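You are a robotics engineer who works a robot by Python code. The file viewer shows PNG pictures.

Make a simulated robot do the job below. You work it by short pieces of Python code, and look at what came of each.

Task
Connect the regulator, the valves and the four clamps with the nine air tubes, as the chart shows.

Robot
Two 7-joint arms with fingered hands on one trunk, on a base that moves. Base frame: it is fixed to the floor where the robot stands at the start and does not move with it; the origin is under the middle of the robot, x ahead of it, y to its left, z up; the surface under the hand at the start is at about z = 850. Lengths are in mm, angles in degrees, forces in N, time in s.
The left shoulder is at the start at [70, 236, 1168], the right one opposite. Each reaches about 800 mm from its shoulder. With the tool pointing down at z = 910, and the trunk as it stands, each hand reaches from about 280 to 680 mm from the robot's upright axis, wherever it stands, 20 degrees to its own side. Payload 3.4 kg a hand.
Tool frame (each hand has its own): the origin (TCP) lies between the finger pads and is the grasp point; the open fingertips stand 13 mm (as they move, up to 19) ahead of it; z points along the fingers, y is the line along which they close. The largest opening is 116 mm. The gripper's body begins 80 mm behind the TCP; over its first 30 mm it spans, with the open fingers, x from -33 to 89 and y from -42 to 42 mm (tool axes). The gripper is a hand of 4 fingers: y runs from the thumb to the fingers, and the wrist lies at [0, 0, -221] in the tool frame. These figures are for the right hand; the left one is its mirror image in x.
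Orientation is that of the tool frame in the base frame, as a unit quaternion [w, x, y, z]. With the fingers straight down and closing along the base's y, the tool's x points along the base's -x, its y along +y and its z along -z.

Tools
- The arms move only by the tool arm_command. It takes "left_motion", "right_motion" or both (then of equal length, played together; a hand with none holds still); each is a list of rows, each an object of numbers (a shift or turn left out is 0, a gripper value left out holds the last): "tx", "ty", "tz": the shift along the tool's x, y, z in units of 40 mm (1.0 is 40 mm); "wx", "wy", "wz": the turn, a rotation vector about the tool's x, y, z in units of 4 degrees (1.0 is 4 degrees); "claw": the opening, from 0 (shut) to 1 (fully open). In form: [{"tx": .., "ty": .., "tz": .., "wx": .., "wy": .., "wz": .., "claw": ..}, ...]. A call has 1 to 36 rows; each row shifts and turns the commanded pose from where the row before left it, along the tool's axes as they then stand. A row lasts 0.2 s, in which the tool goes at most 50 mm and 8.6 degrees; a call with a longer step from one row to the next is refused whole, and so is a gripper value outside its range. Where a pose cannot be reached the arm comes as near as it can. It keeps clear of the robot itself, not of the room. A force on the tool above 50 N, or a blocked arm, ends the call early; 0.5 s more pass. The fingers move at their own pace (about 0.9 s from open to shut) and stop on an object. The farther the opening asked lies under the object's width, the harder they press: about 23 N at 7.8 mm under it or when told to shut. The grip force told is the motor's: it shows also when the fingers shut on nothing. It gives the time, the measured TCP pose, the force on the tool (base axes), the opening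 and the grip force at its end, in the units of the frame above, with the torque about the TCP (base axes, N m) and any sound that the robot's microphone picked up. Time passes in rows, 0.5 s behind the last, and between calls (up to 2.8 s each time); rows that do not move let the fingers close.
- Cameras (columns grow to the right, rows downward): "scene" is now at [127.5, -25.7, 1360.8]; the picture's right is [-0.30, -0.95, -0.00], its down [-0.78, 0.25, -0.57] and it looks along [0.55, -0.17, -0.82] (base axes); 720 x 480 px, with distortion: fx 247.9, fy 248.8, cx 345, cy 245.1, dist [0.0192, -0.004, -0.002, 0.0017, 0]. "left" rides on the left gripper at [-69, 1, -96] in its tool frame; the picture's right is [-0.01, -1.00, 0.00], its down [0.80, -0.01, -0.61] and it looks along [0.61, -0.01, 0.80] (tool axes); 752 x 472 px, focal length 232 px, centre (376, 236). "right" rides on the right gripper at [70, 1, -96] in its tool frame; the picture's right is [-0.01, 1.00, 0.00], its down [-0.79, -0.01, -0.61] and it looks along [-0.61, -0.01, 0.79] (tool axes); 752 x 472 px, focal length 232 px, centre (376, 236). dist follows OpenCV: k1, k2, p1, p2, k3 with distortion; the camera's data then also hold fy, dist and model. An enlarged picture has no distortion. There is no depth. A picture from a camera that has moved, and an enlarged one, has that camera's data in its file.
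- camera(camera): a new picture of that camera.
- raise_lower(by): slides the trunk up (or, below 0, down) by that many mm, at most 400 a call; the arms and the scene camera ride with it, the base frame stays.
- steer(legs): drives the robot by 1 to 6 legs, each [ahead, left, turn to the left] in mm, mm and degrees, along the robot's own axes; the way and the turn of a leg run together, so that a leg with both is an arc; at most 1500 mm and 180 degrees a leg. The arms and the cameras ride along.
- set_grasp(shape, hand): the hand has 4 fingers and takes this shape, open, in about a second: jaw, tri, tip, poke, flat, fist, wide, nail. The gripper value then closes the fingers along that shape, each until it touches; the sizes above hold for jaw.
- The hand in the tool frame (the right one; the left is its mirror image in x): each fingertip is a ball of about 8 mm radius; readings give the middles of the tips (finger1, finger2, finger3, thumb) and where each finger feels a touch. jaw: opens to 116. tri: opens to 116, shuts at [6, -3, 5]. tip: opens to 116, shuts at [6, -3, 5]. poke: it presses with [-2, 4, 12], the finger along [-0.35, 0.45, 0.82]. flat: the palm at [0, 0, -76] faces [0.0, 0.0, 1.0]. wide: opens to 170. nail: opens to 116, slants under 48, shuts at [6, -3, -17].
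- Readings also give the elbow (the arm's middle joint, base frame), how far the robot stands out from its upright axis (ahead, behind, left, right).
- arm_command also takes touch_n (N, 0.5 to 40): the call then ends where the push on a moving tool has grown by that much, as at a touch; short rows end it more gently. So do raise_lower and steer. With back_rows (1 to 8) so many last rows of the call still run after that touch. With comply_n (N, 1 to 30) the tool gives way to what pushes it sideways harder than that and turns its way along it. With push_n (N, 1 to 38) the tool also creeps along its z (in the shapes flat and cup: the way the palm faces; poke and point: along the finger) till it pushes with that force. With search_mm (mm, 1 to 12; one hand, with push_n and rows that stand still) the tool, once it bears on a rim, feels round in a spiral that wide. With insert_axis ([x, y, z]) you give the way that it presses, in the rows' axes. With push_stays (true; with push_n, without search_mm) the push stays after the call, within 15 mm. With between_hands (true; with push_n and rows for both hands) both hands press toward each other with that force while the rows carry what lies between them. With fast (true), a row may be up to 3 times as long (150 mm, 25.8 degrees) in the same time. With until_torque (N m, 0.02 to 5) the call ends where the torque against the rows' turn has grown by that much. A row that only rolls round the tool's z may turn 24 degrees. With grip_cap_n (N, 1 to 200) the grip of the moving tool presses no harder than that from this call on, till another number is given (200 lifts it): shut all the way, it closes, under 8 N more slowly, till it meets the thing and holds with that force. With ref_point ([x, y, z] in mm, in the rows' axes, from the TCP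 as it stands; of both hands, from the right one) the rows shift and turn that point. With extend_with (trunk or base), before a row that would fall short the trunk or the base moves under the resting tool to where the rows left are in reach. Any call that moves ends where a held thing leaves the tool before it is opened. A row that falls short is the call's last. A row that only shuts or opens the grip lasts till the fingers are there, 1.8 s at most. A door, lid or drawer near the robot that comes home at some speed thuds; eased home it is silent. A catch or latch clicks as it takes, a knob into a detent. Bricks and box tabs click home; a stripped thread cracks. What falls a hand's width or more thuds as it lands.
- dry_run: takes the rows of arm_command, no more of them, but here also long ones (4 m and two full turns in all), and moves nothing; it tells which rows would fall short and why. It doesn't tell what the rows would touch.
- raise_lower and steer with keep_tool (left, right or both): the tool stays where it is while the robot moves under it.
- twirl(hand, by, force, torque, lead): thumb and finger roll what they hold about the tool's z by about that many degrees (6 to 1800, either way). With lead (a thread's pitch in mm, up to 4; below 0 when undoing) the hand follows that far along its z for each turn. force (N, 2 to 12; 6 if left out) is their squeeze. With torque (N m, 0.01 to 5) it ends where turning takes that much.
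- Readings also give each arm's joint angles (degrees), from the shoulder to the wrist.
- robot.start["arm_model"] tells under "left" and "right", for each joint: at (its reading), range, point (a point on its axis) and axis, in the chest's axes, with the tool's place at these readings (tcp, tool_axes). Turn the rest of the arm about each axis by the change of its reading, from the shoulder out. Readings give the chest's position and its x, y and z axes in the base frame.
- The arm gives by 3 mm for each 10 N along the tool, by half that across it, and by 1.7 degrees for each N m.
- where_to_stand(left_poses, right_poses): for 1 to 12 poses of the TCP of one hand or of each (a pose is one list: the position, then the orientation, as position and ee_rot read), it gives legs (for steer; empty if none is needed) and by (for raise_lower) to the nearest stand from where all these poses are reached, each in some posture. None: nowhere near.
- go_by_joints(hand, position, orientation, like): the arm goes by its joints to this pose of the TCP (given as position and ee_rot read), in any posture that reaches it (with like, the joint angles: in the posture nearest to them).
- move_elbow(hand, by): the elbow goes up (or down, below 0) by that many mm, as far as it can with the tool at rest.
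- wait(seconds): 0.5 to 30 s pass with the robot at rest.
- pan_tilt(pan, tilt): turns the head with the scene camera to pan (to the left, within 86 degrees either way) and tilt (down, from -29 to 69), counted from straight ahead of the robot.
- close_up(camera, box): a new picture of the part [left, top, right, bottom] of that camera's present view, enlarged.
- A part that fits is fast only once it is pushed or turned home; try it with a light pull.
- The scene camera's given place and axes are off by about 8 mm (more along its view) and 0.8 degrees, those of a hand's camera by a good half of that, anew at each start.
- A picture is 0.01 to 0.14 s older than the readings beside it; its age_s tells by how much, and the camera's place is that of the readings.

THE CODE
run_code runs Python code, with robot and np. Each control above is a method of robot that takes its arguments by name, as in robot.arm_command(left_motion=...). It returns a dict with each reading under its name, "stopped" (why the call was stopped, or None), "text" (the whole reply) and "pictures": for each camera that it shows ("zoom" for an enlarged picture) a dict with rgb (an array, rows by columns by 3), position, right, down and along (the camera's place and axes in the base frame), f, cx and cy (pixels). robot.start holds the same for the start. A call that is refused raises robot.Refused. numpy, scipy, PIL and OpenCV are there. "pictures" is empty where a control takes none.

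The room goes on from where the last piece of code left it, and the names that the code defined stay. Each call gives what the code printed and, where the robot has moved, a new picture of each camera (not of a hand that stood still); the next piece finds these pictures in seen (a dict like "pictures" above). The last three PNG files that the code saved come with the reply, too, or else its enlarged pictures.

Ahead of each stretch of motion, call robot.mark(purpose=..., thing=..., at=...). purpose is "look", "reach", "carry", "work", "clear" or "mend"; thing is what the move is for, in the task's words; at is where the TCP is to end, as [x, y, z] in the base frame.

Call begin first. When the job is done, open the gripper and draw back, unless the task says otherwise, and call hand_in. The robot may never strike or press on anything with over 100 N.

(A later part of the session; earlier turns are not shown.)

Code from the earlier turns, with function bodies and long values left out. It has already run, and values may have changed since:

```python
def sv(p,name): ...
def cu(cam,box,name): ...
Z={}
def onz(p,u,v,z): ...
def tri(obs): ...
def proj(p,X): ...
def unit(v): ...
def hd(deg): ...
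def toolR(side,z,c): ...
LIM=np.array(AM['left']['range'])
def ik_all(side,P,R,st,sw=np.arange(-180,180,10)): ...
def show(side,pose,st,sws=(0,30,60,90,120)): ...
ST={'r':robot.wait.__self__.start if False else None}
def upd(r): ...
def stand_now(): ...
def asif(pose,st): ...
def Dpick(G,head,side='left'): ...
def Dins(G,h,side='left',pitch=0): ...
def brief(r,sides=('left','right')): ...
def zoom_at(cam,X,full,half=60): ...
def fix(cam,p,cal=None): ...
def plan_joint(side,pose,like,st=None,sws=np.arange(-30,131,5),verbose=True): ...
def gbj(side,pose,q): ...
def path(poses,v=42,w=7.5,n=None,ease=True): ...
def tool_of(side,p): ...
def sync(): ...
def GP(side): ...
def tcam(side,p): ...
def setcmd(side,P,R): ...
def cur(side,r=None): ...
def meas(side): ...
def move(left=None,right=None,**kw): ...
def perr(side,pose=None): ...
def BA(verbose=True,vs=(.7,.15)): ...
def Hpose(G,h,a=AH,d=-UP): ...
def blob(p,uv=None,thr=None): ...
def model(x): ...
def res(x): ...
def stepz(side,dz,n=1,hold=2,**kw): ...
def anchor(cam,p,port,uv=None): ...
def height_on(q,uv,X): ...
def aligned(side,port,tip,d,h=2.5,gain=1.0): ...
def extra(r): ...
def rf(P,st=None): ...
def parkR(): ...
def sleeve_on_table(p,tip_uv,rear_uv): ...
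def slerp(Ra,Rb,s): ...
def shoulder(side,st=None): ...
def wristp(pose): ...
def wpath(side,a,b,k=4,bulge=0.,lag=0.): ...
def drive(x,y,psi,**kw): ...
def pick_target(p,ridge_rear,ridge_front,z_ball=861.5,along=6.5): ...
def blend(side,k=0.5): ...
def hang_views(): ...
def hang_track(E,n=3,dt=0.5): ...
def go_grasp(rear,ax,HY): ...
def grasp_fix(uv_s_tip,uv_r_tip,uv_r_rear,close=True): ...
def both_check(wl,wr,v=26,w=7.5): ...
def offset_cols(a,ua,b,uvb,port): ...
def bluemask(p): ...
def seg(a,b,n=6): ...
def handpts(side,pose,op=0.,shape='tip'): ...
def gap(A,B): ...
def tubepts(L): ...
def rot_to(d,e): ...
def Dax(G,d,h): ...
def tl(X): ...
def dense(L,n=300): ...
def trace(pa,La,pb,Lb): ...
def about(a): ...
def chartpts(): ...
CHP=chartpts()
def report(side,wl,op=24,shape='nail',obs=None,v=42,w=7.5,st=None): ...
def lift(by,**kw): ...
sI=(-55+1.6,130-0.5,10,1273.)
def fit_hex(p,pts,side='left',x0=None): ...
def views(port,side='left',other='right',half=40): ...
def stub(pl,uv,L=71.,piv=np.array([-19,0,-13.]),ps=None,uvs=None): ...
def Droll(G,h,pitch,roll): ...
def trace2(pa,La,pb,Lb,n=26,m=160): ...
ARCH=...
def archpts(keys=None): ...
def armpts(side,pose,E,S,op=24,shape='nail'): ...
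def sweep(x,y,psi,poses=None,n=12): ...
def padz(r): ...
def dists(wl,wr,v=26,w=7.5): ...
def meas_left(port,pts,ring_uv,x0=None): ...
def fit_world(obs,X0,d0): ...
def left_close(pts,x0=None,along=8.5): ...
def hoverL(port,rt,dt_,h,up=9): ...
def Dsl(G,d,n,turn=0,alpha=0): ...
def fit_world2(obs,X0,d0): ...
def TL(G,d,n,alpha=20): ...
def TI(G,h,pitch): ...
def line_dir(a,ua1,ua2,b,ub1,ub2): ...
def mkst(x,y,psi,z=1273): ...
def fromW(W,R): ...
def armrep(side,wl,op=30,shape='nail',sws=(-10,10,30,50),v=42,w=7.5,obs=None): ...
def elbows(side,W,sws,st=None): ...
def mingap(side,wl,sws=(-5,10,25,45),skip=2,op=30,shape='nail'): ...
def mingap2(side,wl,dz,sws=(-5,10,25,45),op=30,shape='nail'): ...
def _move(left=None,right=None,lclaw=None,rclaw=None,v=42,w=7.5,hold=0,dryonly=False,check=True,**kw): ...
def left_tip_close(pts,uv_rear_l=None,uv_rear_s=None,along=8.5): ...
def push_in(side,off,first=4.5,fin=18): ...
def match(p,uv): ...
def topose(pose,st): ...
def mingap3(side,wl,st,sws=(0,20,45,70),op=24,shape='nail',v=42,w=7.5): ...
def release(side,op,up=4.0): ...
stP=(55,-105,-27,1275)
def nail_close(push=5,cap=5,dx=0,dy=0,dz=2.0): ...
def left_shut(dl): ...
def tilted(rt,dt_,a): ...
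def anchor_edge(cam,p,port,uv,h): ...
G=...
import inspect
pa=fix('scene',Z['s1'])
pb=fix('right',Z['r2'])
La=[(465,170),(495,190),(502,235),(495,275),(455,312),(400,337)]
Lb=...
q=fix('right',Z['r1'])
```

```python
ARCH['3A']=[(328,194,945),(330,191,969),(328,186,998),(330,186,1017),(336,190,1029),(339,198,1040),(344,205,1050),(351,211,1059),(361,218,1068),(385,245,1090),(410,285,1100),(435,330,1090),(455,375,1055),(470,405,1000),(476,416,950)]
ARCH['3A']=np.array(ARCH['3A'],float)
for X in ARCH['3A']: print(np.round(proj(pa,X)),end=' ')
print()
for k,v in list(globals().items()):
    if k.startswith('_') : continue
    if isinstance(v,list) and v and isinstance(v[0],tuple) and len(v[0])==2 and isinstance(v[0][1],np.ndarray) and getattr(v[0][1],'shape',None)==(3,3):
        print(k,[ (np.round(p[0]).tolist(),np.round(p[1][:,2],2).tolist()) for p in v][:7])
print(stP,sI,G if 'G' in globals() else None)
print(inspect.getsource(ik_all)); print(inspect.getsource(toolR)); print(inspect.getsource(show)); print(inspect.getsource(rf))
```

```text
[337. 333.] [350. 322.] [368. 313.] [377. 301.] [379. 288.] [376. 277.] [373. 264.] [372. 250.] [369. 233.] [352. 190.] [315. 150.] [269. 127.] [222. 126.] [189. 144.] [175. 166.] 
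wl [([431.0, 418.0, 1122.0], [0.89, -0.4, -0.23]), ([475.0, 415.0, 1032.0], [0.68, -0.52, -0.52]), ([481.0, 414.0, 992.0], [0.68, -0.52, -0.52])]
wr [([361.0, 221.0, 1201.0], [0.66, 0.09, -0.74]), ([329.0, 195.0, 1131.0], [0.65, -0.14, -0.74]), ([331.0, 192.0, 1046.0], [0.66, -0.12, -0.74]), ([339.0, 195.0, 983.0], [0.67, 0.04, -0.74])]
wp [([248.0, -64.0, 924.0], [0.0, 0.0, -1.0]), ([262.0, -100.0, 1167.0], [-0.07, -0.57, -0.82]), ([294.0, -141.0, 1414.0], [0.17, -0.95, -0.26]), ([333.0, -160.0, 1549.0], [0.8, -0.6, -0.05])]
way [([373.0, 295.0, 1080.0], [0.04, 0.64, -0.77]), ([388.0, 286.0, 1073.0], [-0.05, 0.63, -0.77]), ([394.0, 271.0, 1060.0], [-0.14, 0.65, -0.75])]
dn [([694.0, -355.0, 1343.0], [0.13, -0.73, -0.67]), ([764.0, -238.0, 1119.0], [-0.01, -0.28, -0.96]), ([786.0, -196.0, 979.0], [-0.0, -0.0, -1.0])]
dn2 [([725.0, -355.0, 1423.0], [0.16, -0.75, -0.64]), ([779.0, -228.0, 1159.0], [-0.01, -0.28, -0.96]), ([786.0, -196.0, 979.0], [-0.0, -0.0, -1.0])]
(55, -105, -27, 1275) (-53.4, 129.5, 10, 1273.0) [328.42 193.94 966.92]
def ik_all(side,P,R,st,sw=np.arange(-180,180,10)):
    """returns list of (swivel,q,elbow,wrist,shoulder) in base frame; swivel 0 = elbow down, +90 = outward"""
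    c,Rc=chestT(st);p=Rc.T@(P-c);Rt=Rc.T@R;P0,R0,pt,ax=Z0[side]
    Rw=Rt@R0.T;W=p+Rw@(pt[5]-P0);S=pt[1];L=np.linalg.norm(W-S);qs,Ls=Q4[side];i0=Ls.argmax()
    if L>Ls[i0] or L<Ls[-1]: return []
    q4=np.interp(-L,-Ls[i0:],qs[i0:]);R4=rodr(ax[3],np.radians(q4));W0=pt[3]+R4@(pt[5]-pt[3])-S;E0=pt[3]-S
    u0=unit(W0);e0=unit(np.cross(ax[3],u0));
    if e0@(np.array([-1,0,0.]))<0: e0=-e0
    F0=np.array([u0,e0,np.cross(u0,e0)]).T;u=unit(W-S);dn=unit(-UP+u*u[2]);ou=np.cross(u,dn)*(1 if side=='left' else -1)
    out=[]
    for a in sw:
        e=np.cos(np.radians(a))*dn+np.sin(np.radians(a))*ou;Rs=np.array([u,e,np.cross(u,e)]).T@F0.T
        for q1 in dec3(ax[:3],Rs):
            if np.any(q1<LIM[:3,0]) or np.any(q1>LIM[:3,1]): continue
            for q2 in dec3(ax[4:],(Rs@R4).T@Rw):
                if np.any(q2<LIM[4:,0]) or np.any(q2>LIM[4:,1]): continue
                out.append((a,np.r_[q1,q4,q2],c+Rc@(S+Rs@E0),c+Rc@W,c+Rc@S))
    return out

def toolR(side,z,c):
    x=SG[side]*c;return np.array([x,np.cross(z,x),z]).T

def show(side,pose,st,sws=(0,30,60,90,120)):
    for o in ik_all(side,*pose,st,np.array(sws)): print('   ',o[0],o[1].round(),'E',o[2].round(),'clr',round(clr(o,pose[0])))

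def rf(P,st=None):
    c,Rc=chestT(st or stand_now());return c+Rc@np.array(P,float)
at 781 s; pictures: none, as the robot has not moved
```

```python
G=np.array([510.,-93.5,861.5]);HEAD=87
print(LIM.T)
for st in [(55,-105,-27,1275),(40,-160,-15,1275),(20,-200,-5,1275),(50,-200,-15,1275),(50,-160,-25,1275),(70,-140,-35,1275),(0,-240,0,1275),(70,-180,-30,1275)]:
    print(st,'edge clr',round(230+0.135*st[1]-st[0]),'S',shoulder('left',st).round())
    for dz in (0,135):
        p=Dpick(G+[0,0,dz],HEAD);print('  dz',dz,'wrist dist',round(np.linalg.norm(wristp(p)-shoulder('left',st))))
        for o in ik_all('left',*p,st,np.array([20,45,70,95])):
            A=armpts('left',p,o[2],o[4],24,'nail');print('    ',o[0],o[1].round(),'E',o[2].round(),'loops',round(gap(A,archpts())),'chart',round(gap(A,CHP)))
```

```text
. 1093.] loops 24 chart 104
     45 [  37.   31.  -39.  108. -130.  114. -121.] E [ 358.  129. 1093.] loops 24 chart 104
     70 [ 58.  44. -65. 108.  69. -98.  70.] E [ 393.  168. 1170.] loops 33 chart 104
     70 [  58.   44.  -65.  108. -111.   98. -110.] E [ 393.  168. 1170.] loops 33 chart 104
     95 [  87.   46. -100.  108.   85.  -79.   74.] E [ 414.  171. 1261.] loops 77 chart 104
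     95 [  87.   46. -100.  108.  -95.   79. -106.] E [ 414.  171. 1261.] loops 77 chart 104
(20, -200, -5, 1275) edge clr 183 S [ 108.   31. 1275.]
  dz 0 wrist dist 475
     20 [  25.    8.  -29.   82.   18. -100.   29.] E [ 247.   42. 1038.] loops 60 chart 128
     20 [  25.    8.  -29.   82. -162.  100. -151.] E [ 247.   42. 1038.] loops 60 chart 128
     45 [ 36.  21. -50.  82.  39. -93.  43.] E [ 284.   93. 1073.] loops 50 chart 128
     45 [  36.   21.  -50.   82. -141.   93. -137.] E [ 284.   93. 1073.] loops 50 chart 128
     70 [ 53.  29. -75.  82.  59. -81.  53.] E [ 322.  120. 1127.] loops 51 chart 128
     70 [  53.   29.  -75.   82. -121.   81. -127.] E [ 322.  120. 1127.] loops 51 chart 128
     95 [  72.   29. -103.   82.   77.  -67.   59.] E [ 355.  119. 1191.] loops 57 chart 128
     95 [  72.   29. -103.   82. -103.   67. -121.] E [ 355.  119. 1191.] loops 57 chart 128
  dz 135 wrist dist 432
     45 [  45.   23.  -45.   95.   48. -112.   49.] E [ 314.  102. 1107.] loops 58 chart 104
     45 [  45.   23.  -45.   95. -131.  112. -131.] E [ 314.  102. 1107.] loops 58 chart 104
     70 [ 64.  34. -70.  95.  69. -97.  58.] E [ 340.  140. 1176.] loops 70 chart 104
     70 [  64.   34.  -70.   95. -111.   97. -122.] E [ 340.  140. 1176.] loops 70 chart 104
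     95 [ 87.  36. -99.  95.  87. -79.  62.] E [ 357.  146. 1258.] loops 93 chart 104
     95 [  87.   36.  -99.   95.  -93.   79. -118.] E [ 357.  146. 1258.] loops 93 chart 104
(50, -200, -15, 1275) edge clr 153 S [ 177.   12. 1275.]
  dz 0 wrist dist 412
     20 [   9.   15.  -18.  101.   18. -104.   33.] E [ 259.   56. 1016.] loops 51 chart 128
     20 [   9.   15.  -18.  101. -162.  104. -147.] E [ 259.   56. 1016.] loops 51 chart 128
     45 [ 19.  33. -37. 101.  38. -96.  49.] E [ 308.  117. 1057.] loops 22 chart 128
     45 [  19.   33.  -37.  101. -142.   96. -131.] E [ 308.  117. 1057.] loops 22 chart 128
     70 [ 39.  46. -65. 101.  55. -83.  62.] E [ 360.  148. 1121.] loops 23 chart 128
     70 [  39.   46.  -65.  101. -125.   83. -118.] E [ 360.  148. 1121.] loops 23 chart 128
     95 [  69.   48. -102.  101.   69.  -66.   71.] E [ 406.  143. 1196.] loops 24 chart 128
     95 [  69.   48. -102.  101. -111.   66. -109.] E [ 406.  143. 1196.] loops 24 chart 128
  dz 135 wrist dist 362
     70 [ 51.  51. -59. 114.  68. -98.  67.] E [ 381.  162. 1167.] loops 39 chart 104
     70 [  51.   51.  -59.  114. -112.   98. -113.] E [ 381.  162. 1167.] loops 39 chart 104
     95 [  88.   55. -101.  114.   83.  -79.   72.] E [ 404.  167. 1262.] loops 81 chart 104
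     95 [  88.   55. -101.  114.  -97.   79. -108.] E [ 404.  167. 1262.] loops 81 chart 104
(50, -160, -25, 1275) edge clr 158 S [ 212.   27. 1275.]
  dz 0 wrist dist 389
     20 [   2.   17.  -11.  107.   17. -105.   38.] E [ 277.   78. 1013.] loops 35 chart 128
     20 [   2.   17.  -11.  107. -163.  105. -142.] E [ 277.   78. 1013.] loops 35 chart 128
     45 [ 10.  37. -29. 107.  37. -96.  55.] E [ 334.  137. 1055.] loops -2 chart 128
     45 [  10.   37.  -29.  107. -143.   96. -125.] E [ 334.  137. 1055.] loops -2 chart 128
     70 [ 30.  52. -56. 107.  53. -83.  69.] E [ 393.  164. 1121.] loops -1 chart 128
     70 [  30.   52.  -56.  107. -127.   83. -111.] E [ 393.  164. 1121.] loops -1 chart 128
     95 [ 65.  57. -99. 107.  67. -66.  79.] E [ 443.  154. 1198.] loops 3 chart 128
     95 [  65.   57.  -99.  107. -113.   66. -101.] E [ 443.  154. 1198.] loops 3 chart 128
  dz 135 wrist dist 337
     70 [ 41.  58. -50. 121.  68. -99.  74.] E [ 415.  176. 1165.] loops 17 chart 104
     70 [  41.   58.  -50.  121. -112.   99. -106.] E [ 415.  176. 1165.] loops 17 chart 104
     95 [  88.   64. -102.  121.   82.  -79.   79.] E [ 441.  178. 1263.] loops 73 chart 104
     95 [  88.   64. -102.  121.  -98.   79. -101.] E [ 441.  178. 1263.] loops 73 chart 104
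(70, -140, -35, 1275) edge clr 141 S [ 262.   16. 1275.]
  dz 0 wrist dist 348
     20 [ -11.   17.   -2.  118.   16. -105.   41.] E [ 289.   91. 1012.] loops 18 chart 128
     20 [ -11.   17.   -2.  118. -164.  105. -139.] E [ 289.   91. 1012.] loops 18 chart 128
     45 [ -7.  39. -15. 118.  35. -97.  60.] E [ 356.  151. 1055.] loops -10 chart 128
     45 [  -7.   39.  -15.  118. -145.   97. -120.] E [ 356.  151. 1055.] loops -10 chart 128
     70 [  7.  59. -37. 118.  49. -83.  75.] E [ 426.  175. 1122.] loops -22 chart 128
     70 [   7.   59.  -37.  118. -131.   83. -105.] E [ 426.  175. 1122.] loops -22 chart 128
     95 [ 54.  69. -92. 118.  61. -66.  87.] E [ 485.  159. 1201.] loops -11 chart 128
     95 [  54.   69.  -92.  118. -119.   66.  -93.] E [ 485.  159. 1201.] loops -11 chart 128
  dz 135 wrist dist 288
     70 [ 15.  66. -25. 132.  67. -99.  80.] E [ 449.  184. 1163.] loops 0 chart 104
     70 [  15.   66.  -25.  132. -113.   99. -100.] E [ 449.  184. 1163.] loops 0 chart 104
     95 [  90.   78. -106.  132.   79.  -78.   87.] E [ 480.  184. 1267.] loops 69 chart 104
     95 [  90.   78. -106.  132. -101.   78.  -93.] E [ 480.  184. 1267.] loops 69 chart 104
(0, -240, 0, 1275) edge clr 198 S [  68.   -2. 1275.]
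  dz 0 wrist dist 501
     20 [ 31.   5. -28.  72.  18. -98.  22.] E [ 230.    9. 1053.] loops 74 chart 128
     20 [  31.    5.  -28.   72. -162.   98. -158.] E [ 230.    9. 1053.] loops 74 chart 128
     45 [ 41.  17. -50.  72.  40. -91.  34.] E [ 256.   57. 1084.] loops 64 chart 128
     45 [  41.   17.  -50.   72. -140.   91. -146.] E [ 256.   57. 1084.] loops 64 chart 128
     70 [ 55.  24. -75.  72.  60. -80.  43.] E [ 286.   85. 1132.] loops 64 chart 128
     70 [  55.   24.  -75.   72. -120.   80. -137.] E [ 286.   85. 1132.] loops 64 chart 128
     95 [  72.   25. -102.   72.   79.  -67.   48.] E [ 313.   86. 1189.] loops 73 chart 128
     95 [  72.   25. -102.   72. -100.   67. -132.] E [ 313.   86. 1189.] loops 73 chart 128
  dz 135 wrist dist 461
     45 [  49.   20.  -46.   86.   48. -109.   40.] E [ 281.   72. 1118.] loops 93 chart 104
     45 [  49.   20.  -46.   86. -132.  109. -140.] E [ 281.   72. 1118.] loops 93 chart 104
     70 [ 66.  30. -70.  86.  69. -96.  49.] E [ 301.  110. 1182.] loops 93 chart 104
     70 [  66.   30.  -70.   86. -111.   96. -131.] E [ 301.  110. 1182.] loops 93 chart 104
     95 [ 87.  31. -98.  86.  88. -80.  52.] E [ 315.  116. 1256.] loops 93 chart 104
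     95 [  87.   31.  -98.   86.  -92.   80. -128.] E [ 315.  116. 1256.] loops 93 chart 104
(70, -180, -30, 1275) edge clr 136 S [ 247.   -8. 1275.]
  dz 0 wrist dist 351
     20 [ -10.   16.   -1.  117.   17. -105.   36.] E [ 269.   68. 1012.] loops 46 chart 128
     20 [ -10.   16.   -1.  117. -163.  105. -144.] E [ 269.   68. 1012.] loops 46 chart 128
     45 [ -7.  38. -14. 117.  35. -97.  54.] E [ 330.  134. 1055.] loops 1 chart 128
     45 [  -7.   38.  -14.  117. -145.   97. -126.] E [ 330.  134. 1055.] loops 1 chart 128
     70 [  7.  59. -37. 117.  49. -83.  69.] E [ 397.  165. 1122.] loops -3 chart 128
     70 [   7.   59.  -37.  117. -130.   83. -111.] E [ 397.  165. 1122.] loops -3 chart 128
     95 [ 53.  69. -91. 117.  61. -66.  81.] E [ 456.  155. 1201.] loops -1 chart 128
     95 [  53.   69.  -91.  117. -119.   66.  -99.] E [ 456.  155. 1201.] loops -1 chart 128
  dz 135 wrist dist 291
     70 [ 14.  66. -24. 131.  67. -99.  75.] E [ 418.  176. 1163.] loops 14 chart 104
     70 [  14.   66.  -24.  131. -113.   99. -105.] E [ 418.  176. 1163.] loops 14 chart 104
     95 [  90.   79. -105.  131.   79.  -78.   81.] E [ 449.  179. 1266.] loops 74 chart 104
     95 [  90.   79. -105.  131. -101.   78.  -99.] E [ 449.  179. 1266.] loops 74 chart 104
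at 781 s; pictures: none, as the robot has not moved
```

```python
stP=(10,-190,-3,1273)
hp=Dins(G+[-10,-10,370],-93,pitch=66);lp=asif(hp,stP);print(lp[0].round(),lp[1][:,2].round(2),wristp(lp).round())
show('left',hp,stP,(45,70,95,120))
P,R=cur('left')
mid=(P+[-5,0,90],slerp(R,lp[1],0.3))
wl=[mid,lp];wr=[parkR()]
print(wr[0][0].round())
move(left=wl,right=wr,dryonly=True)
mingap3('left',[cur('left')]+wl,stand_now(),sws=(45,70,95),op=40,shape='tip')
mingap3('right',[cur('right')]+wr,stand_now(),sws=(45,70,95),op=30,shape='tip')
both_check(wl,wr,v=42)
sweep(*stP[:3],poses={'left':lp,'right':wr[0]})
dn=[Dins(G+[0,-5,250],-93,pitch=78),Dpick(G+[0,0,135],HEAD)]
mingap3('left',[hp]+dn,stP,sws=(45,70,95))
```

```text
[ 335.  470. 1223.] [ 0.06 -0.4  -0.91] [ 321.  559. 1425.]
    45 [  73.   24.  -37.   90.   85. -115.   60.] E [ 347.  125. 1221.] clr 219
    45 [  73.   24.  -37.   90.  -95.  115. -120.] E [ 347.  125. 1221.] clr 219
    70 [ 89.  36. -62.  90. 103. -98.  58.] E [ 333.  171. 1284.] clr 219
    70 [  89.   36.  -62.   90.  -77.   98. -122.] E [ 333.  171. 1284.] clr 219
    95 [112.  40. -93.  90. 122. -82.  52.] E [ 309.  187. 1358.] clr 219
    95 [ 112.   40.  -93.   90.  -58.   82. -128.] E [ 309.  187. 1358.] clr 219
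    120 [ 134.   34. -123.   90.  143.  -70.   40.] E [ 279.  168. 1429.] clr 219
    120 [ 134.   34. -123.   90.  -37.   70. -140.] E [ 279.  168. 1429.] clr 219
    120 [-46. 146.  57.  90. 143. -70.  40.] E [ 279.  168. 1429.] clr 219
    120 [ -46.  146.   57.   90.  -37.   70. -140.] E [ 279.  168. 1429.] clr 219
[ 346.   96. 1349.]
8 rows; every row is in reach
9 rows; chart [679. 679. 679.] loops [108. 108. 108.] wall 572 wrist 339 448
8 rows; chart [245. 269. 335.] loops [82. 82. 82.] wall 533 wrist 270 372
ends apart max 418 hands apart min 249
left chart 184.0 loops 94.0 lowest 1215.0
right chart 206.0 loops 235.0 lowest 1215.0
8 rows; chart [101. 101. 101.] loops [67. 77. 93.] wall 316 wrist 440 453
at 781 s; pictures: scene
```

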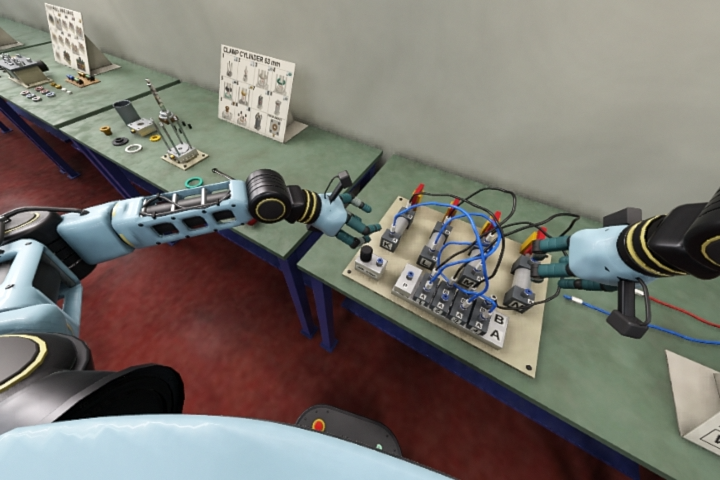

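```python
robot.mark(purpose='reach',thing='blue tube for valve 2 A to clamp N A',at=[510,-75,844])
r=move(left=wl,right=wr,lclaw=30,rclaw=34);brief(r)
r=upd(robot.set_grasp(shape='nail',hand='left'))
r=drive(*stP[:3]);brief(r)
move(left=dn,lclaw=21,dryonly=True)
mingap3('left',[cur('left')]+dn,stand_now(),sws=(45,70,95))
fs=robot.camera(camera='scene')['pictures']['scene'];Z['s']=zoom_at('scene',G,fs,40);sv(Z['s'],'a.png')
```

```text
t 783.8 stopped: None | base [-134.4, 308.3, 8.8] chest z 1275.3
  left [333.3, 471.8, 1222.8] F [0.4, -0.2, -0.4] w 31.2 gf 0.1 q [ 90.  38. -63.  92. 104. -97.  59.] E [ 108.  736. 1287.]
  right [347.4, 95.9, 1345.9] F [0.1, 0.1, -0.4] w 33.2 gf 0.0 q [108.  81. -63. 113. 110. -88. -85.] E [  72. -168. 1308.]
  > left joints allow a turn about the tool's z of: [230.0, -120.0]
  > right joints allow a turn about the tool's z of: [250.0, -80.0]
  > stops so far: 1, the hardest at 51 N
t 788.1 stopped: None | base [12.2, -184.3, -3.1] chest z 1275.6
  left [501.6, -124.8, 1222.7] F [0.7, -0.2, 0.0] w 115.7 gf 0.0 q [ 90.  38. -63.  92. 104. -97.  59.] E [ 336.  179. 1285.]
  right [437.9, -495.7, 1346.4] F [0.3, 0.0, -0.1] w 33.2 gf 0.1 q [108.  81. -63. 113. 110. -88. -85.] E [ 114. -699. 1310.]
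  > stops so far: 1, the hardest at 51 N
7 rows; every row is in reach
8 rows; chart [101. 101. 101.] loops [62. 73. 93.] wall 316 wrist 435 449
at 788 s; pictures: scene, right, left, a.png
```

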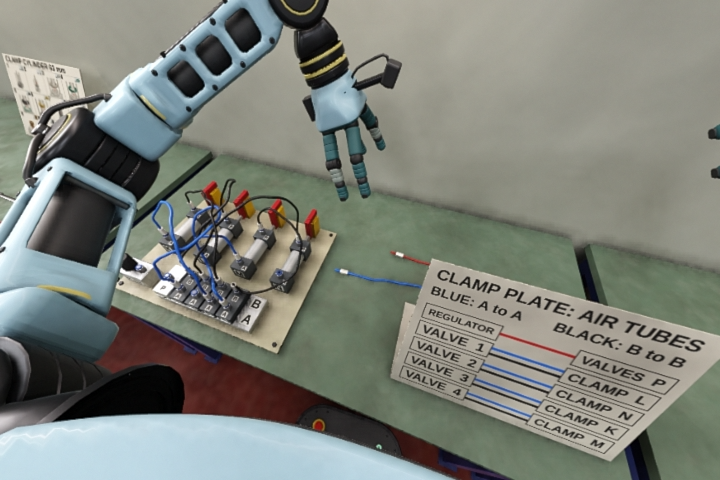

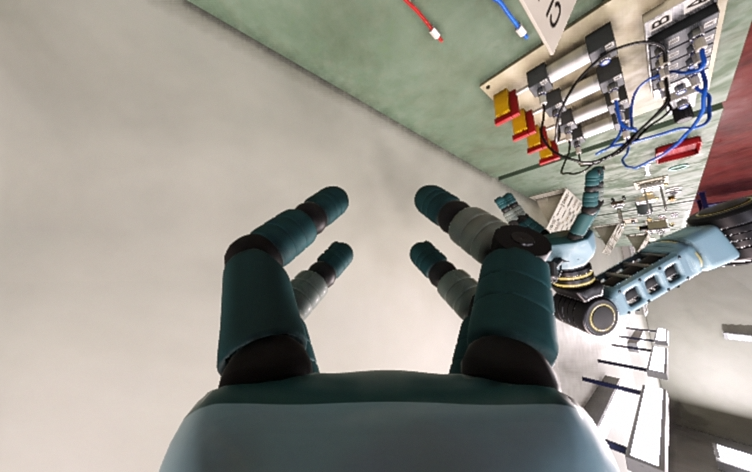

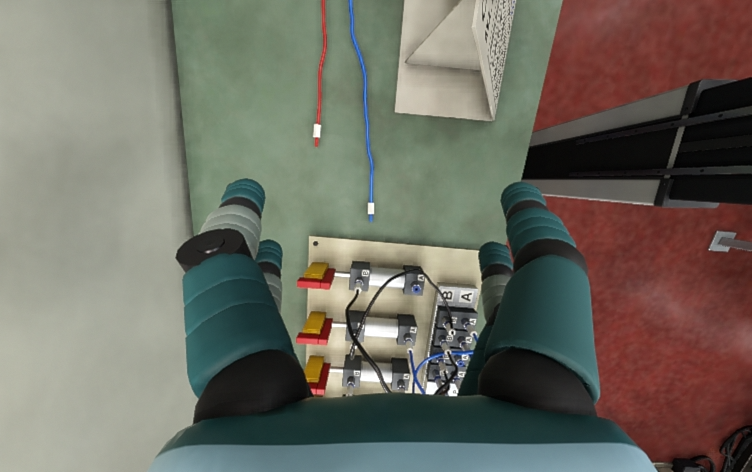

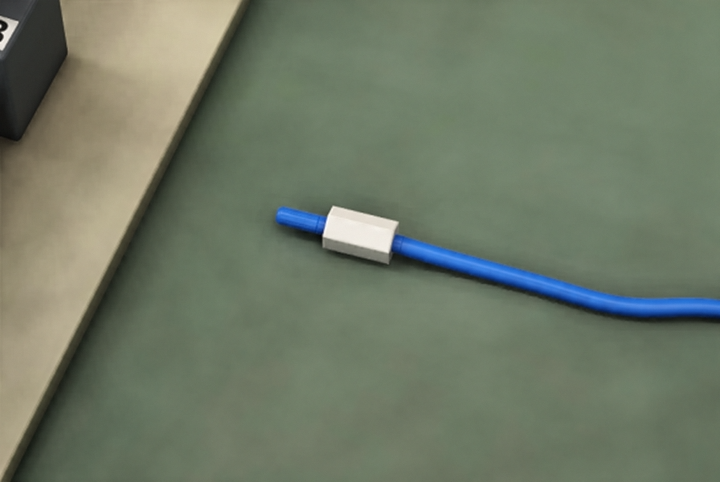

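```python
q=fix('scene',Z['s']);a,b=onz(q,396,227,863),onz(q,328,214,863);print(a,b,np.degrees(np.arctan2(*(b-a)[1::-1])))
zl=cu('left',[351,195,391,225],'c.png');q=fix('left',zl)
print(onz(fix('left',seen['left']),371.3,202.5,863),onz(fix('left',seen['left']),370.8,215,863))
r=move(left=dn,lclaw=21,hold=1);brief(r,['left']);perr('left')
Z['p']=cu('left',[339,155,419,205],'a.png')
```

```text
[ 512.09 -103.96  863.  ] [511.97 -81.68 863.  ] 90.30783288801561
[ 509.47 -103.26  863.  ] [511.63 -77.68 863.  ]
t 790.2 stopped: None | base [12.1, -184.3, -3.1] chest z 1274.8
  left [504.8, -113.4, 979.2] F [0.8, 0.4, -0.5] w 20.5 gf 0.2 q [ 76.  31. -85.  92.  78. -88.  61.] E [ 341.  146. 1219.]
  > left joints allow a turn about the tool's z of: [230.0, -110.0]
  > stops so far: 1, the hardest at 51 N
  err left [-4.2 -0.9  0. ] [0.  0.  0.2]
at 790 s; pictures: scene, left, c.png, a.png
```

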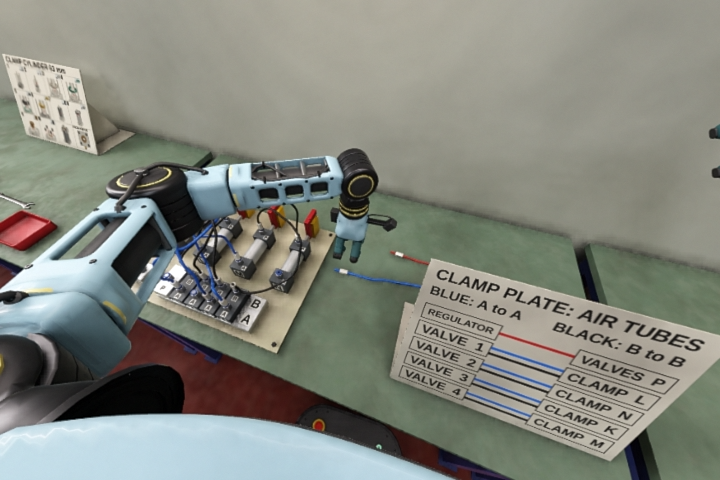

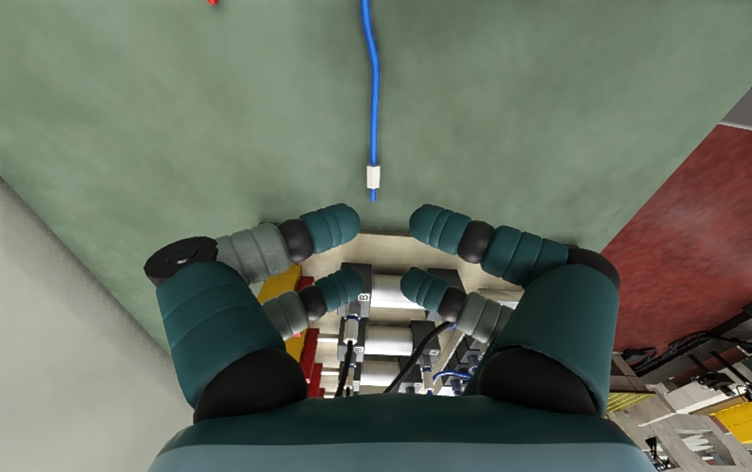

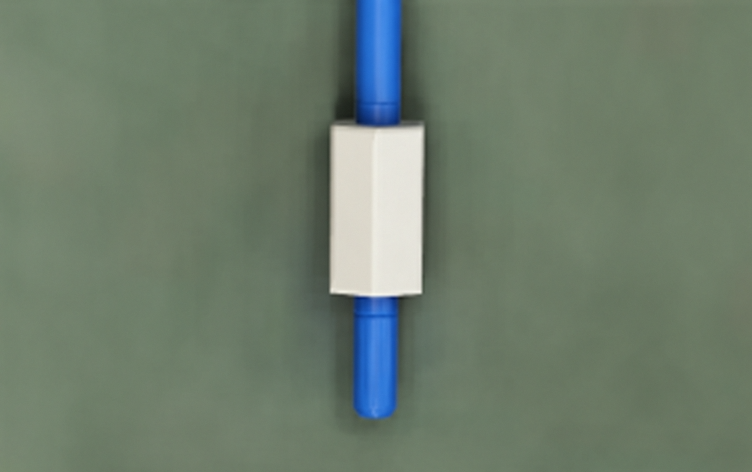

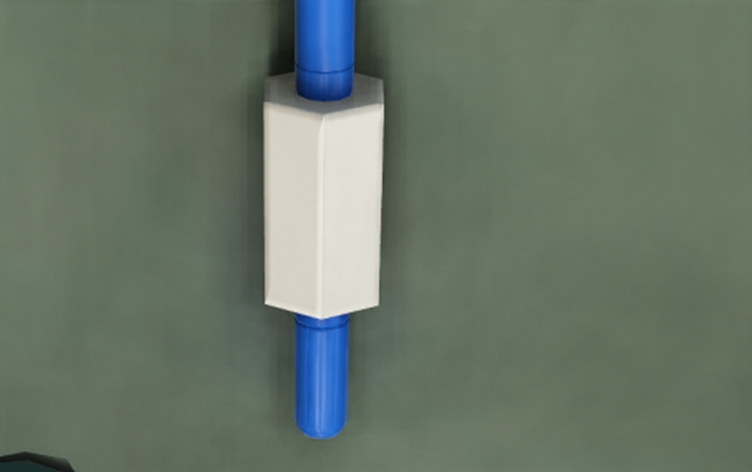

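```python
blend('left',0.9)
tg=pick_target(Z['p'],(323.5,114),(321,319),along=9);print(tg[0].round(1))
r=move(left=[(tg[0]+[0,0,35],tg[1]),(tg[0]+[0,0,3],tg[1])],v=30,hold=1);brief(r,['left']);perr('left')
Z['p1']=cu('left',[296,180,456,320],'a.png')
```

```text
sleeve len 22.3 pinch in tool [ 19.45   5.47 116.2 ] yaw 0.2
[ 510.6 -113.1  844.2]
t 792.3 stopped: None | base [12.1, -184.3, -3.1] chest z 1277.2
  left [510.9, -112.6, 846.6] F [0.4, -0.2, 0.1] w 20.4 gf 0.1 q [ 64.  24. -91.  76.  70. -74.  55.] E [ 334.  117. 1164.]
  > left joints allow a turn about the tool's z of: [230.0, -120.0]
  > stops so far: 1, the hardest at 51 N
  err left [ 0.3  0.5 -0.6] [0.1 0.1 0.2]
at 792 s; pictures: scene, left, a.png
```

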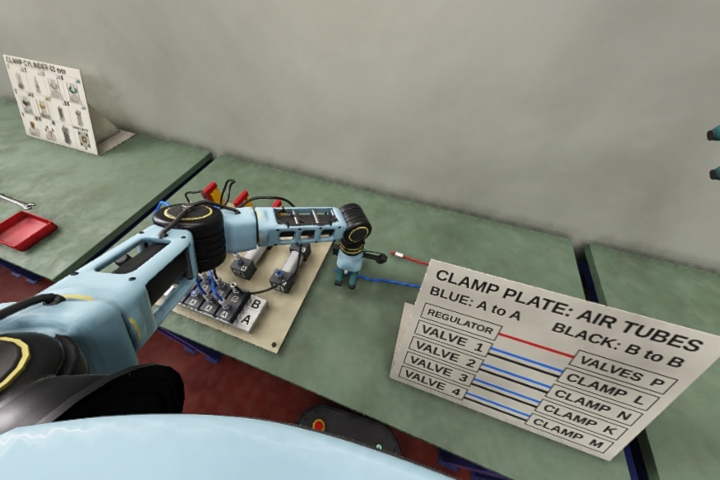

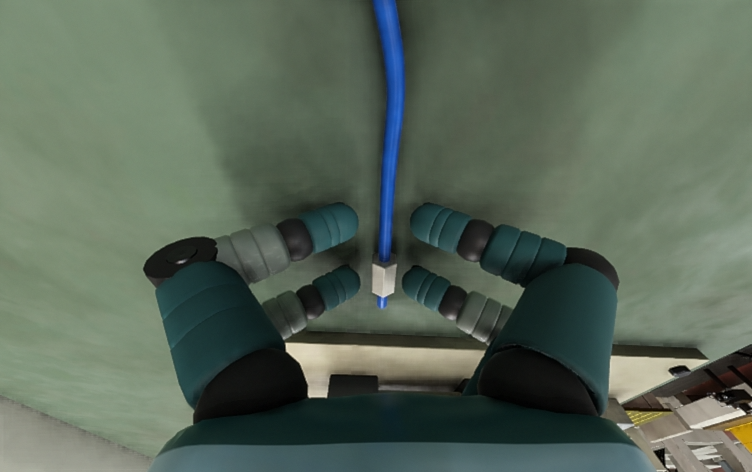

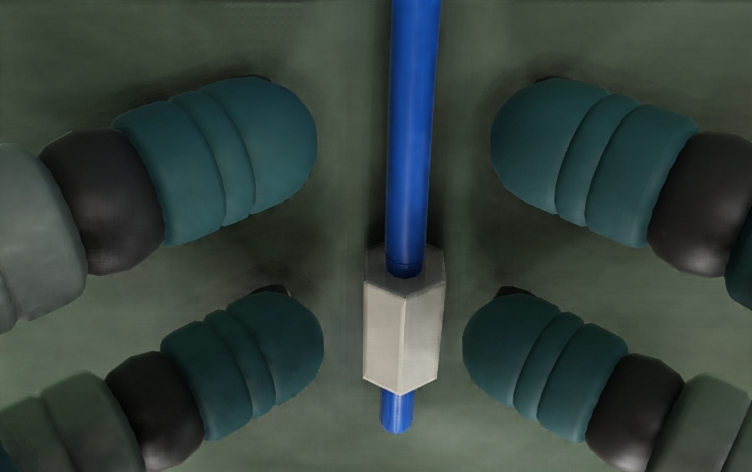

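```python
r=nail_close(dx=-1.3,dy=-0.7,dz=2.0)
```

```text
press [511.5, -114.8, 842.3] [0.2, 0.5, 5.4] [[-17.7, 16.1, -7.7], [19.0, 15.8, -8.5], [18.8, -15.7, -8.7], [-18.5, -16.3, -7.9]]
 shut [511.7, -115.3, 842.0] [-0.01, 0.06, 5.35] 5.0 [[18.6, 12.0, -17.4], [18.6, -13.3, -17.6]] [[-18.0, 6.2, -9.0], [17.5, 7.2, -15.6], [18.9, -6.6, -15.2], [-19.8, -3.9, -9.5]]
 lift [512.4, -113.5, 863.0] 5.1 [[18.6, 12.0, -17.4], [19.7, -11.7, -17.6]] [None, [18.6, 6.2, -14.5], [19.6, -6.8, -15.1], None]
at 796 s; pictures: scene, left, b.png
```

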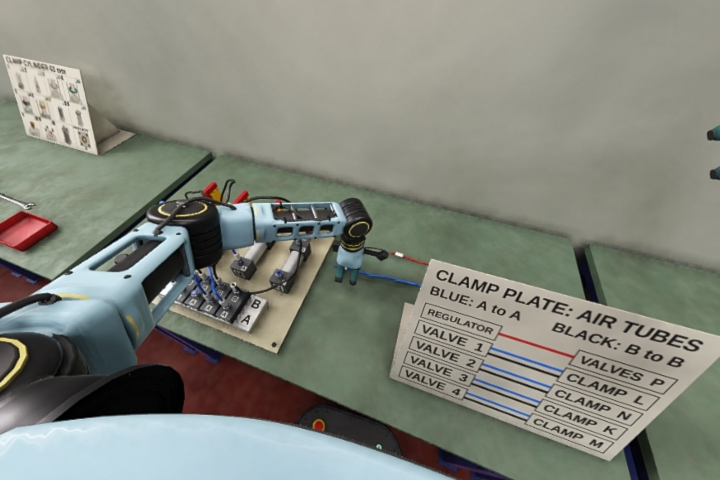

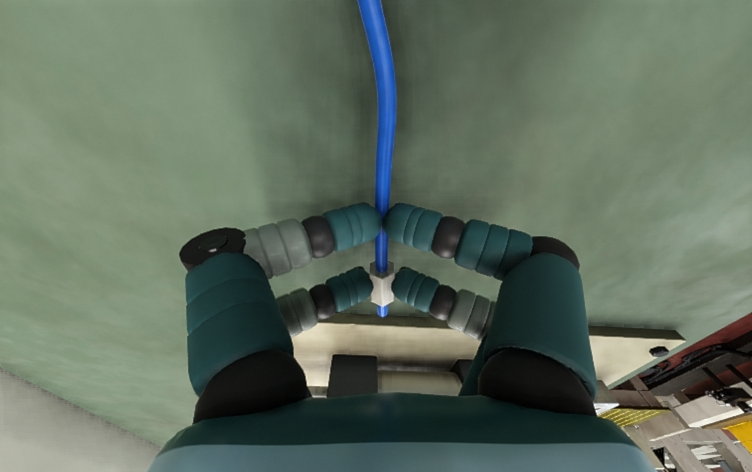

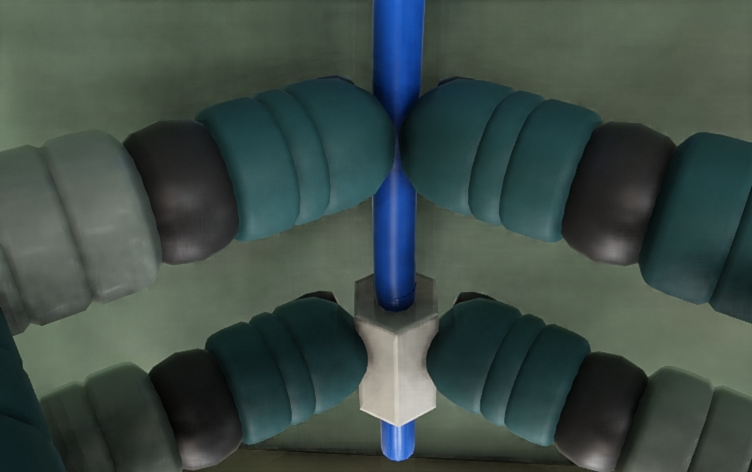

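```python
fin=asif(Dins([450,205,1552],-19,pitch=10),sI);Gf=fin[0]+fin[1]@GP('left');print(Gf.round())
wl=[Dins([513,-105,990],-92,pitch=80),Dins([516,-150,1190],-88,pitch=52),Dins([519,-200,1400],-66,pitch=24),fin]
move(left=wl,v=33,w=6,dryonly=True)
mingap3('left',[cur('left')]+wl,stand_now(),sws=(45,70,95),v=33,w=6)
both_check(wl,[(cur('right')[0]+[0,0,0.1],cur('right')[1])])
sweep(*sI[:3],poses={'left':fin})
```

```text
[ 523. -231. 1557.]
25 rows; every row is in reach
26 rows; chart [107. 107. 107.] loops [55. 63. 62.] wall 304 wrist 421 484
ends apart max 612 hands apart min 237
left chart 409.0 loops 280.0 lowest 1220.0
right chart 203.0 loops 261.0 lowest 1220.0
at 796 s; pictures: scene
```

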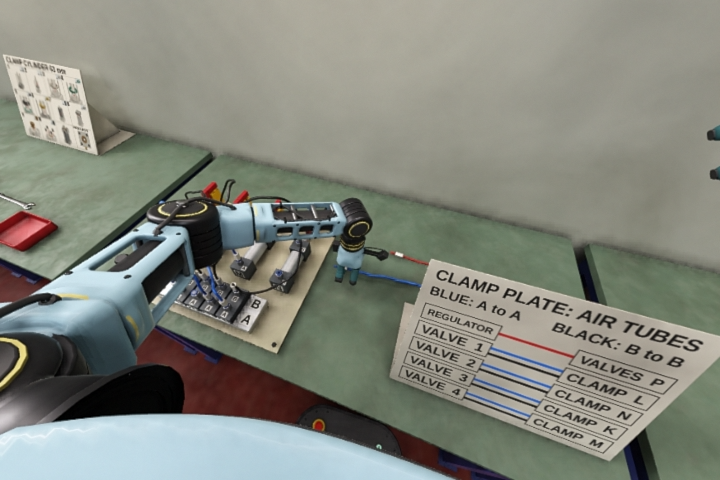

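```python
robot.mark(purpose='carry',thing='blue tube for valve 2 A to clamp N A',at=[470,200,1530])
r=move(left=wl,v=33,w=6);brief(r,['left']);print(r.get('left_touch'))
Z['p2']=cu('left',[296,180,456,320],'b.png')
```

```text
t 801.7 stopped: None | base [12.1, -184.3, -3.1] chest z 1278.2
  left [539.4, -242.2, 1573.4] F [-0.1, 0.6, -0.2] w 2.4 gf 5.1 q [119.  21. -60.  88.  62. -71. 135.] E [ 324.  107. 1419.]
  > left_touch: [-, [18.2, 4.8, -14.8], [18.3, -5.8, -13.9], -]
  > left joints allow a turn about the tool's z of: [310.0, -70.0]
  > stops so far: 1, the hardest at 51 N
[None, [18.2, 4.8, -14.8], [18.3, -5.8, -13.9], None]
at 802 s; pictures: scene, left, b.png
```

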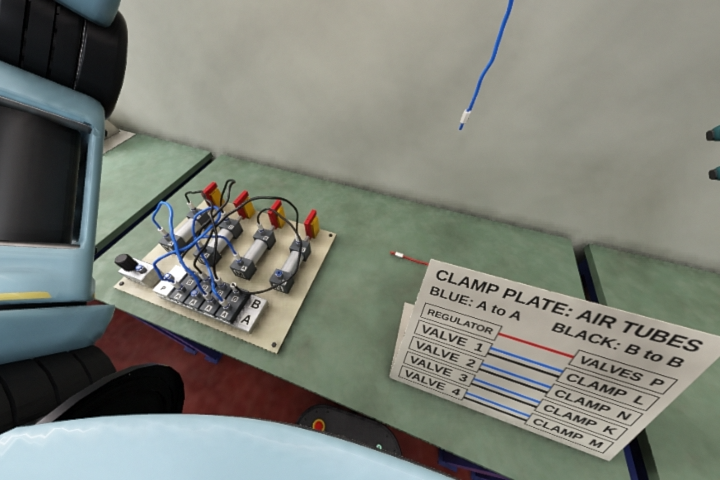

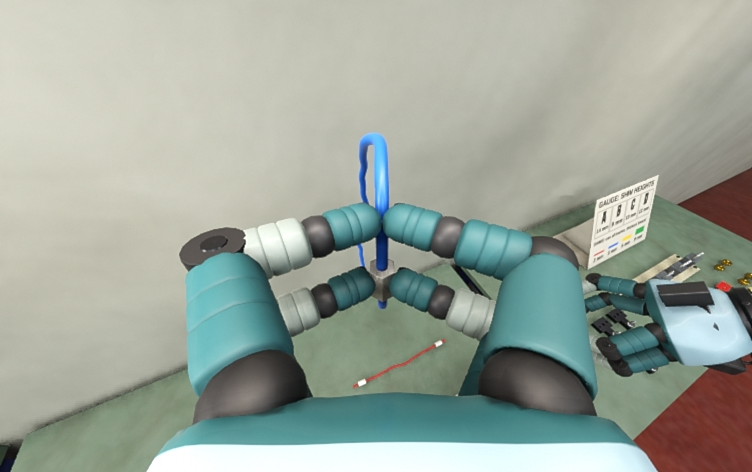

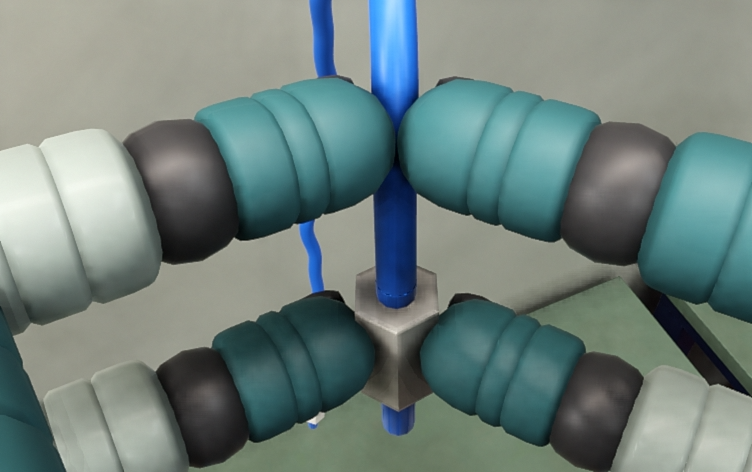

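```python
Z['red']=cu('left',[340,325,460,400],'c.png')
r=drive(*sI[:3]);brief(r)
P,R=cur('left');Gl=P+R@GP('left');h=unit(R[:,2]*[1,1,0]);E=Gl+137*h+[0,-10,-336];print(Gl.round(),E.round())
fs=robot.camera(camera='scene')['pictures']['scene'];Z['h1']=zoom_at('scene',E,fs,60);sv(Z['h1'],'a.png');print(proj(fix('scene',Z['h1']),E))
wr=[Hpose(E-95*hd(46)+[0,0,45],46)];move(right=wr,dryonly=True);mingap3('right',[cur('right')]+wr,stand_now(),sws=(45,70,95),op=34,shape='tip')
```

```text
t 807.3 stopped: None | base [-50.9, 122.2, 9.6] chest z 1277.7
  left [473.0, 187.7, 1574.0] F [-0.1, -0.8, -0.3] w 2.4 gf 5.1 q [119.  21. -60.  88.  62. -71. 135.] E [ 185.  478. 1416.]
  right [430.1, -83.8, 1346.6] F [0.1, 0.3, -0.1] w 33.2 gf 0.0 q [108.  81. -63. 114. 110. -87. -84.] E [ 158. -352. 1312.]
  > left_touch: [-, [18.1, 5.1, -14.6], [17.9, -5.8, -14.8], -]
  > stops so far: 1, the hardest at 51 N
[ 454.  194. 1558.] [ 583.  139. 1222.]
[373.99 247.32]
6 rows; every row is in reach
7 rows; chart [107. 159. 244.] loops [133. 133. 133.] wall 351 wrist 367 409
at 808 s; pictures: scene, right, left, c.png, a.png
```

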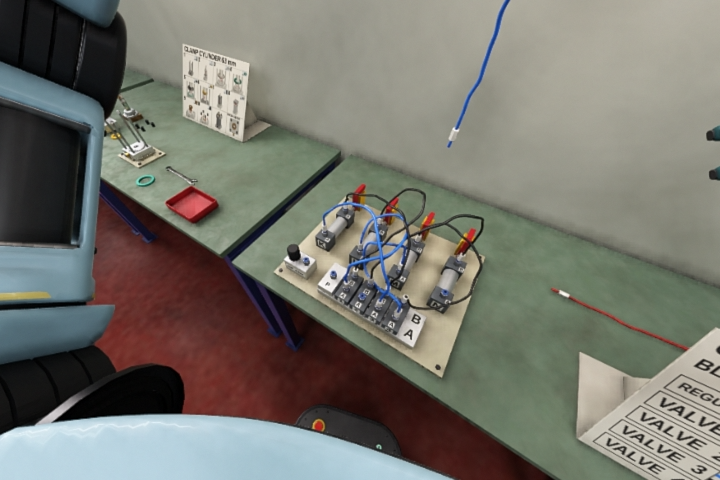

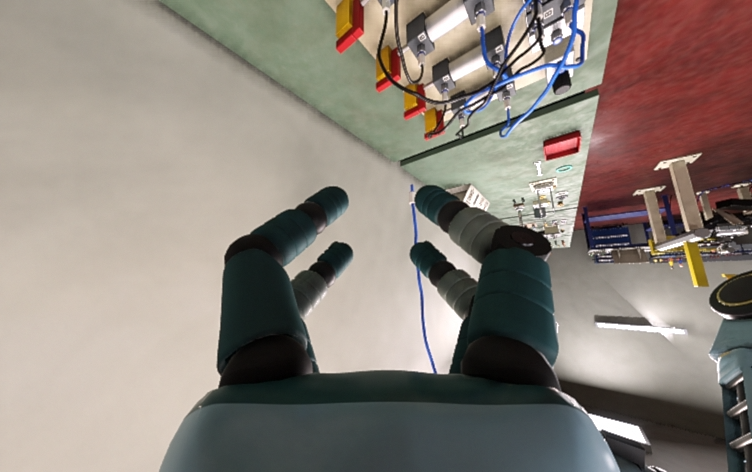

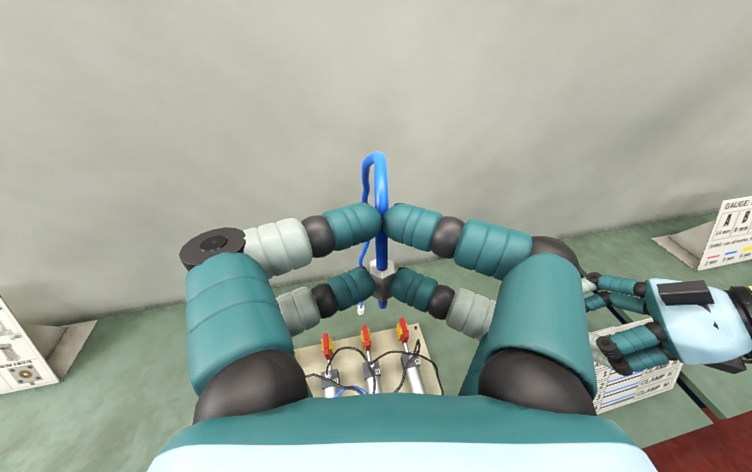

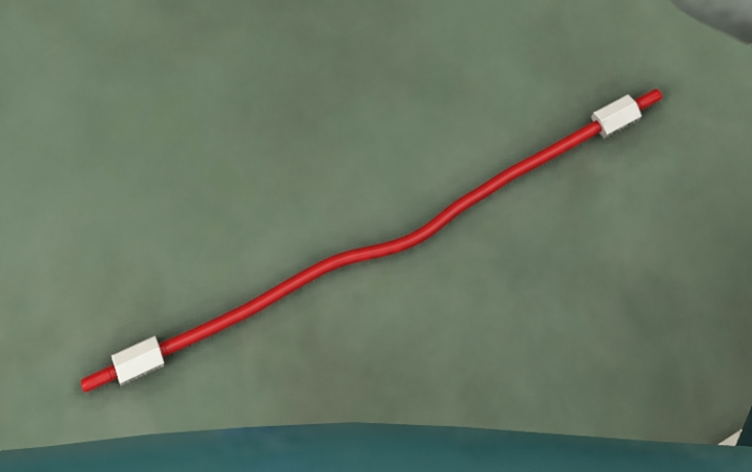

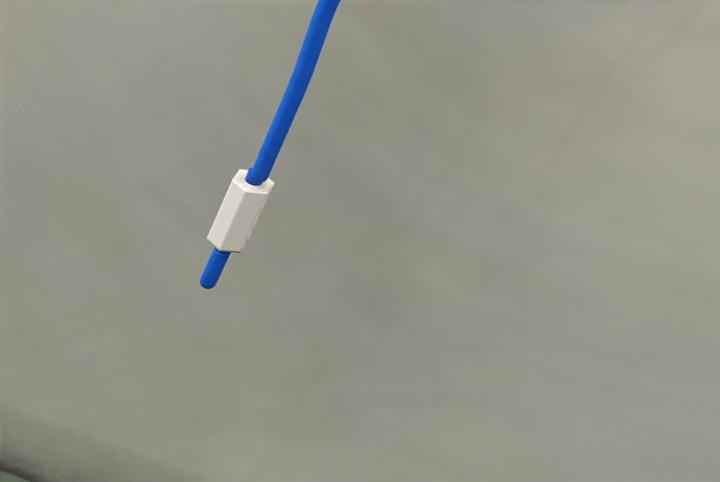

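```python
E=E+[0,18,5]
robot.mark(purpose='reach',thing='free end of the blue tube',at=[float(x) for x in E.round()])
wr=[Hpose(E-95*hd(46)+[0,0,45],46)];r=move(right=wr,v=35);blend('right',0.9);brief(r,['right'])
upd(robot.wait(seconds=1.0));hang_track(E,n=2)
```

```text
t 810.8 stopped: None | base [-50.9, 122.2, 9.6] chest z 1277.2
  right [524.5, 96.2, 1287.7] F [0.1, -0.4, 0.4] w 33.2 gf 0.1 q [102.  49. -73. 101.  90. -74. -71.] E [ 281. -250. 1330.]
  > left_touch: [-, [18.3, 5.1, -14.8], [17.8, -5.7, -15.3], -]
  > right joints allow a turn about the tool's z of: [240.0, -100.0]
  > stops so far: 1, the hardest at 51 N
811.9 [375. 279.]
812.4 [376. 281.]
at 812 s; pictures: scene, right, a.png, b.png
```

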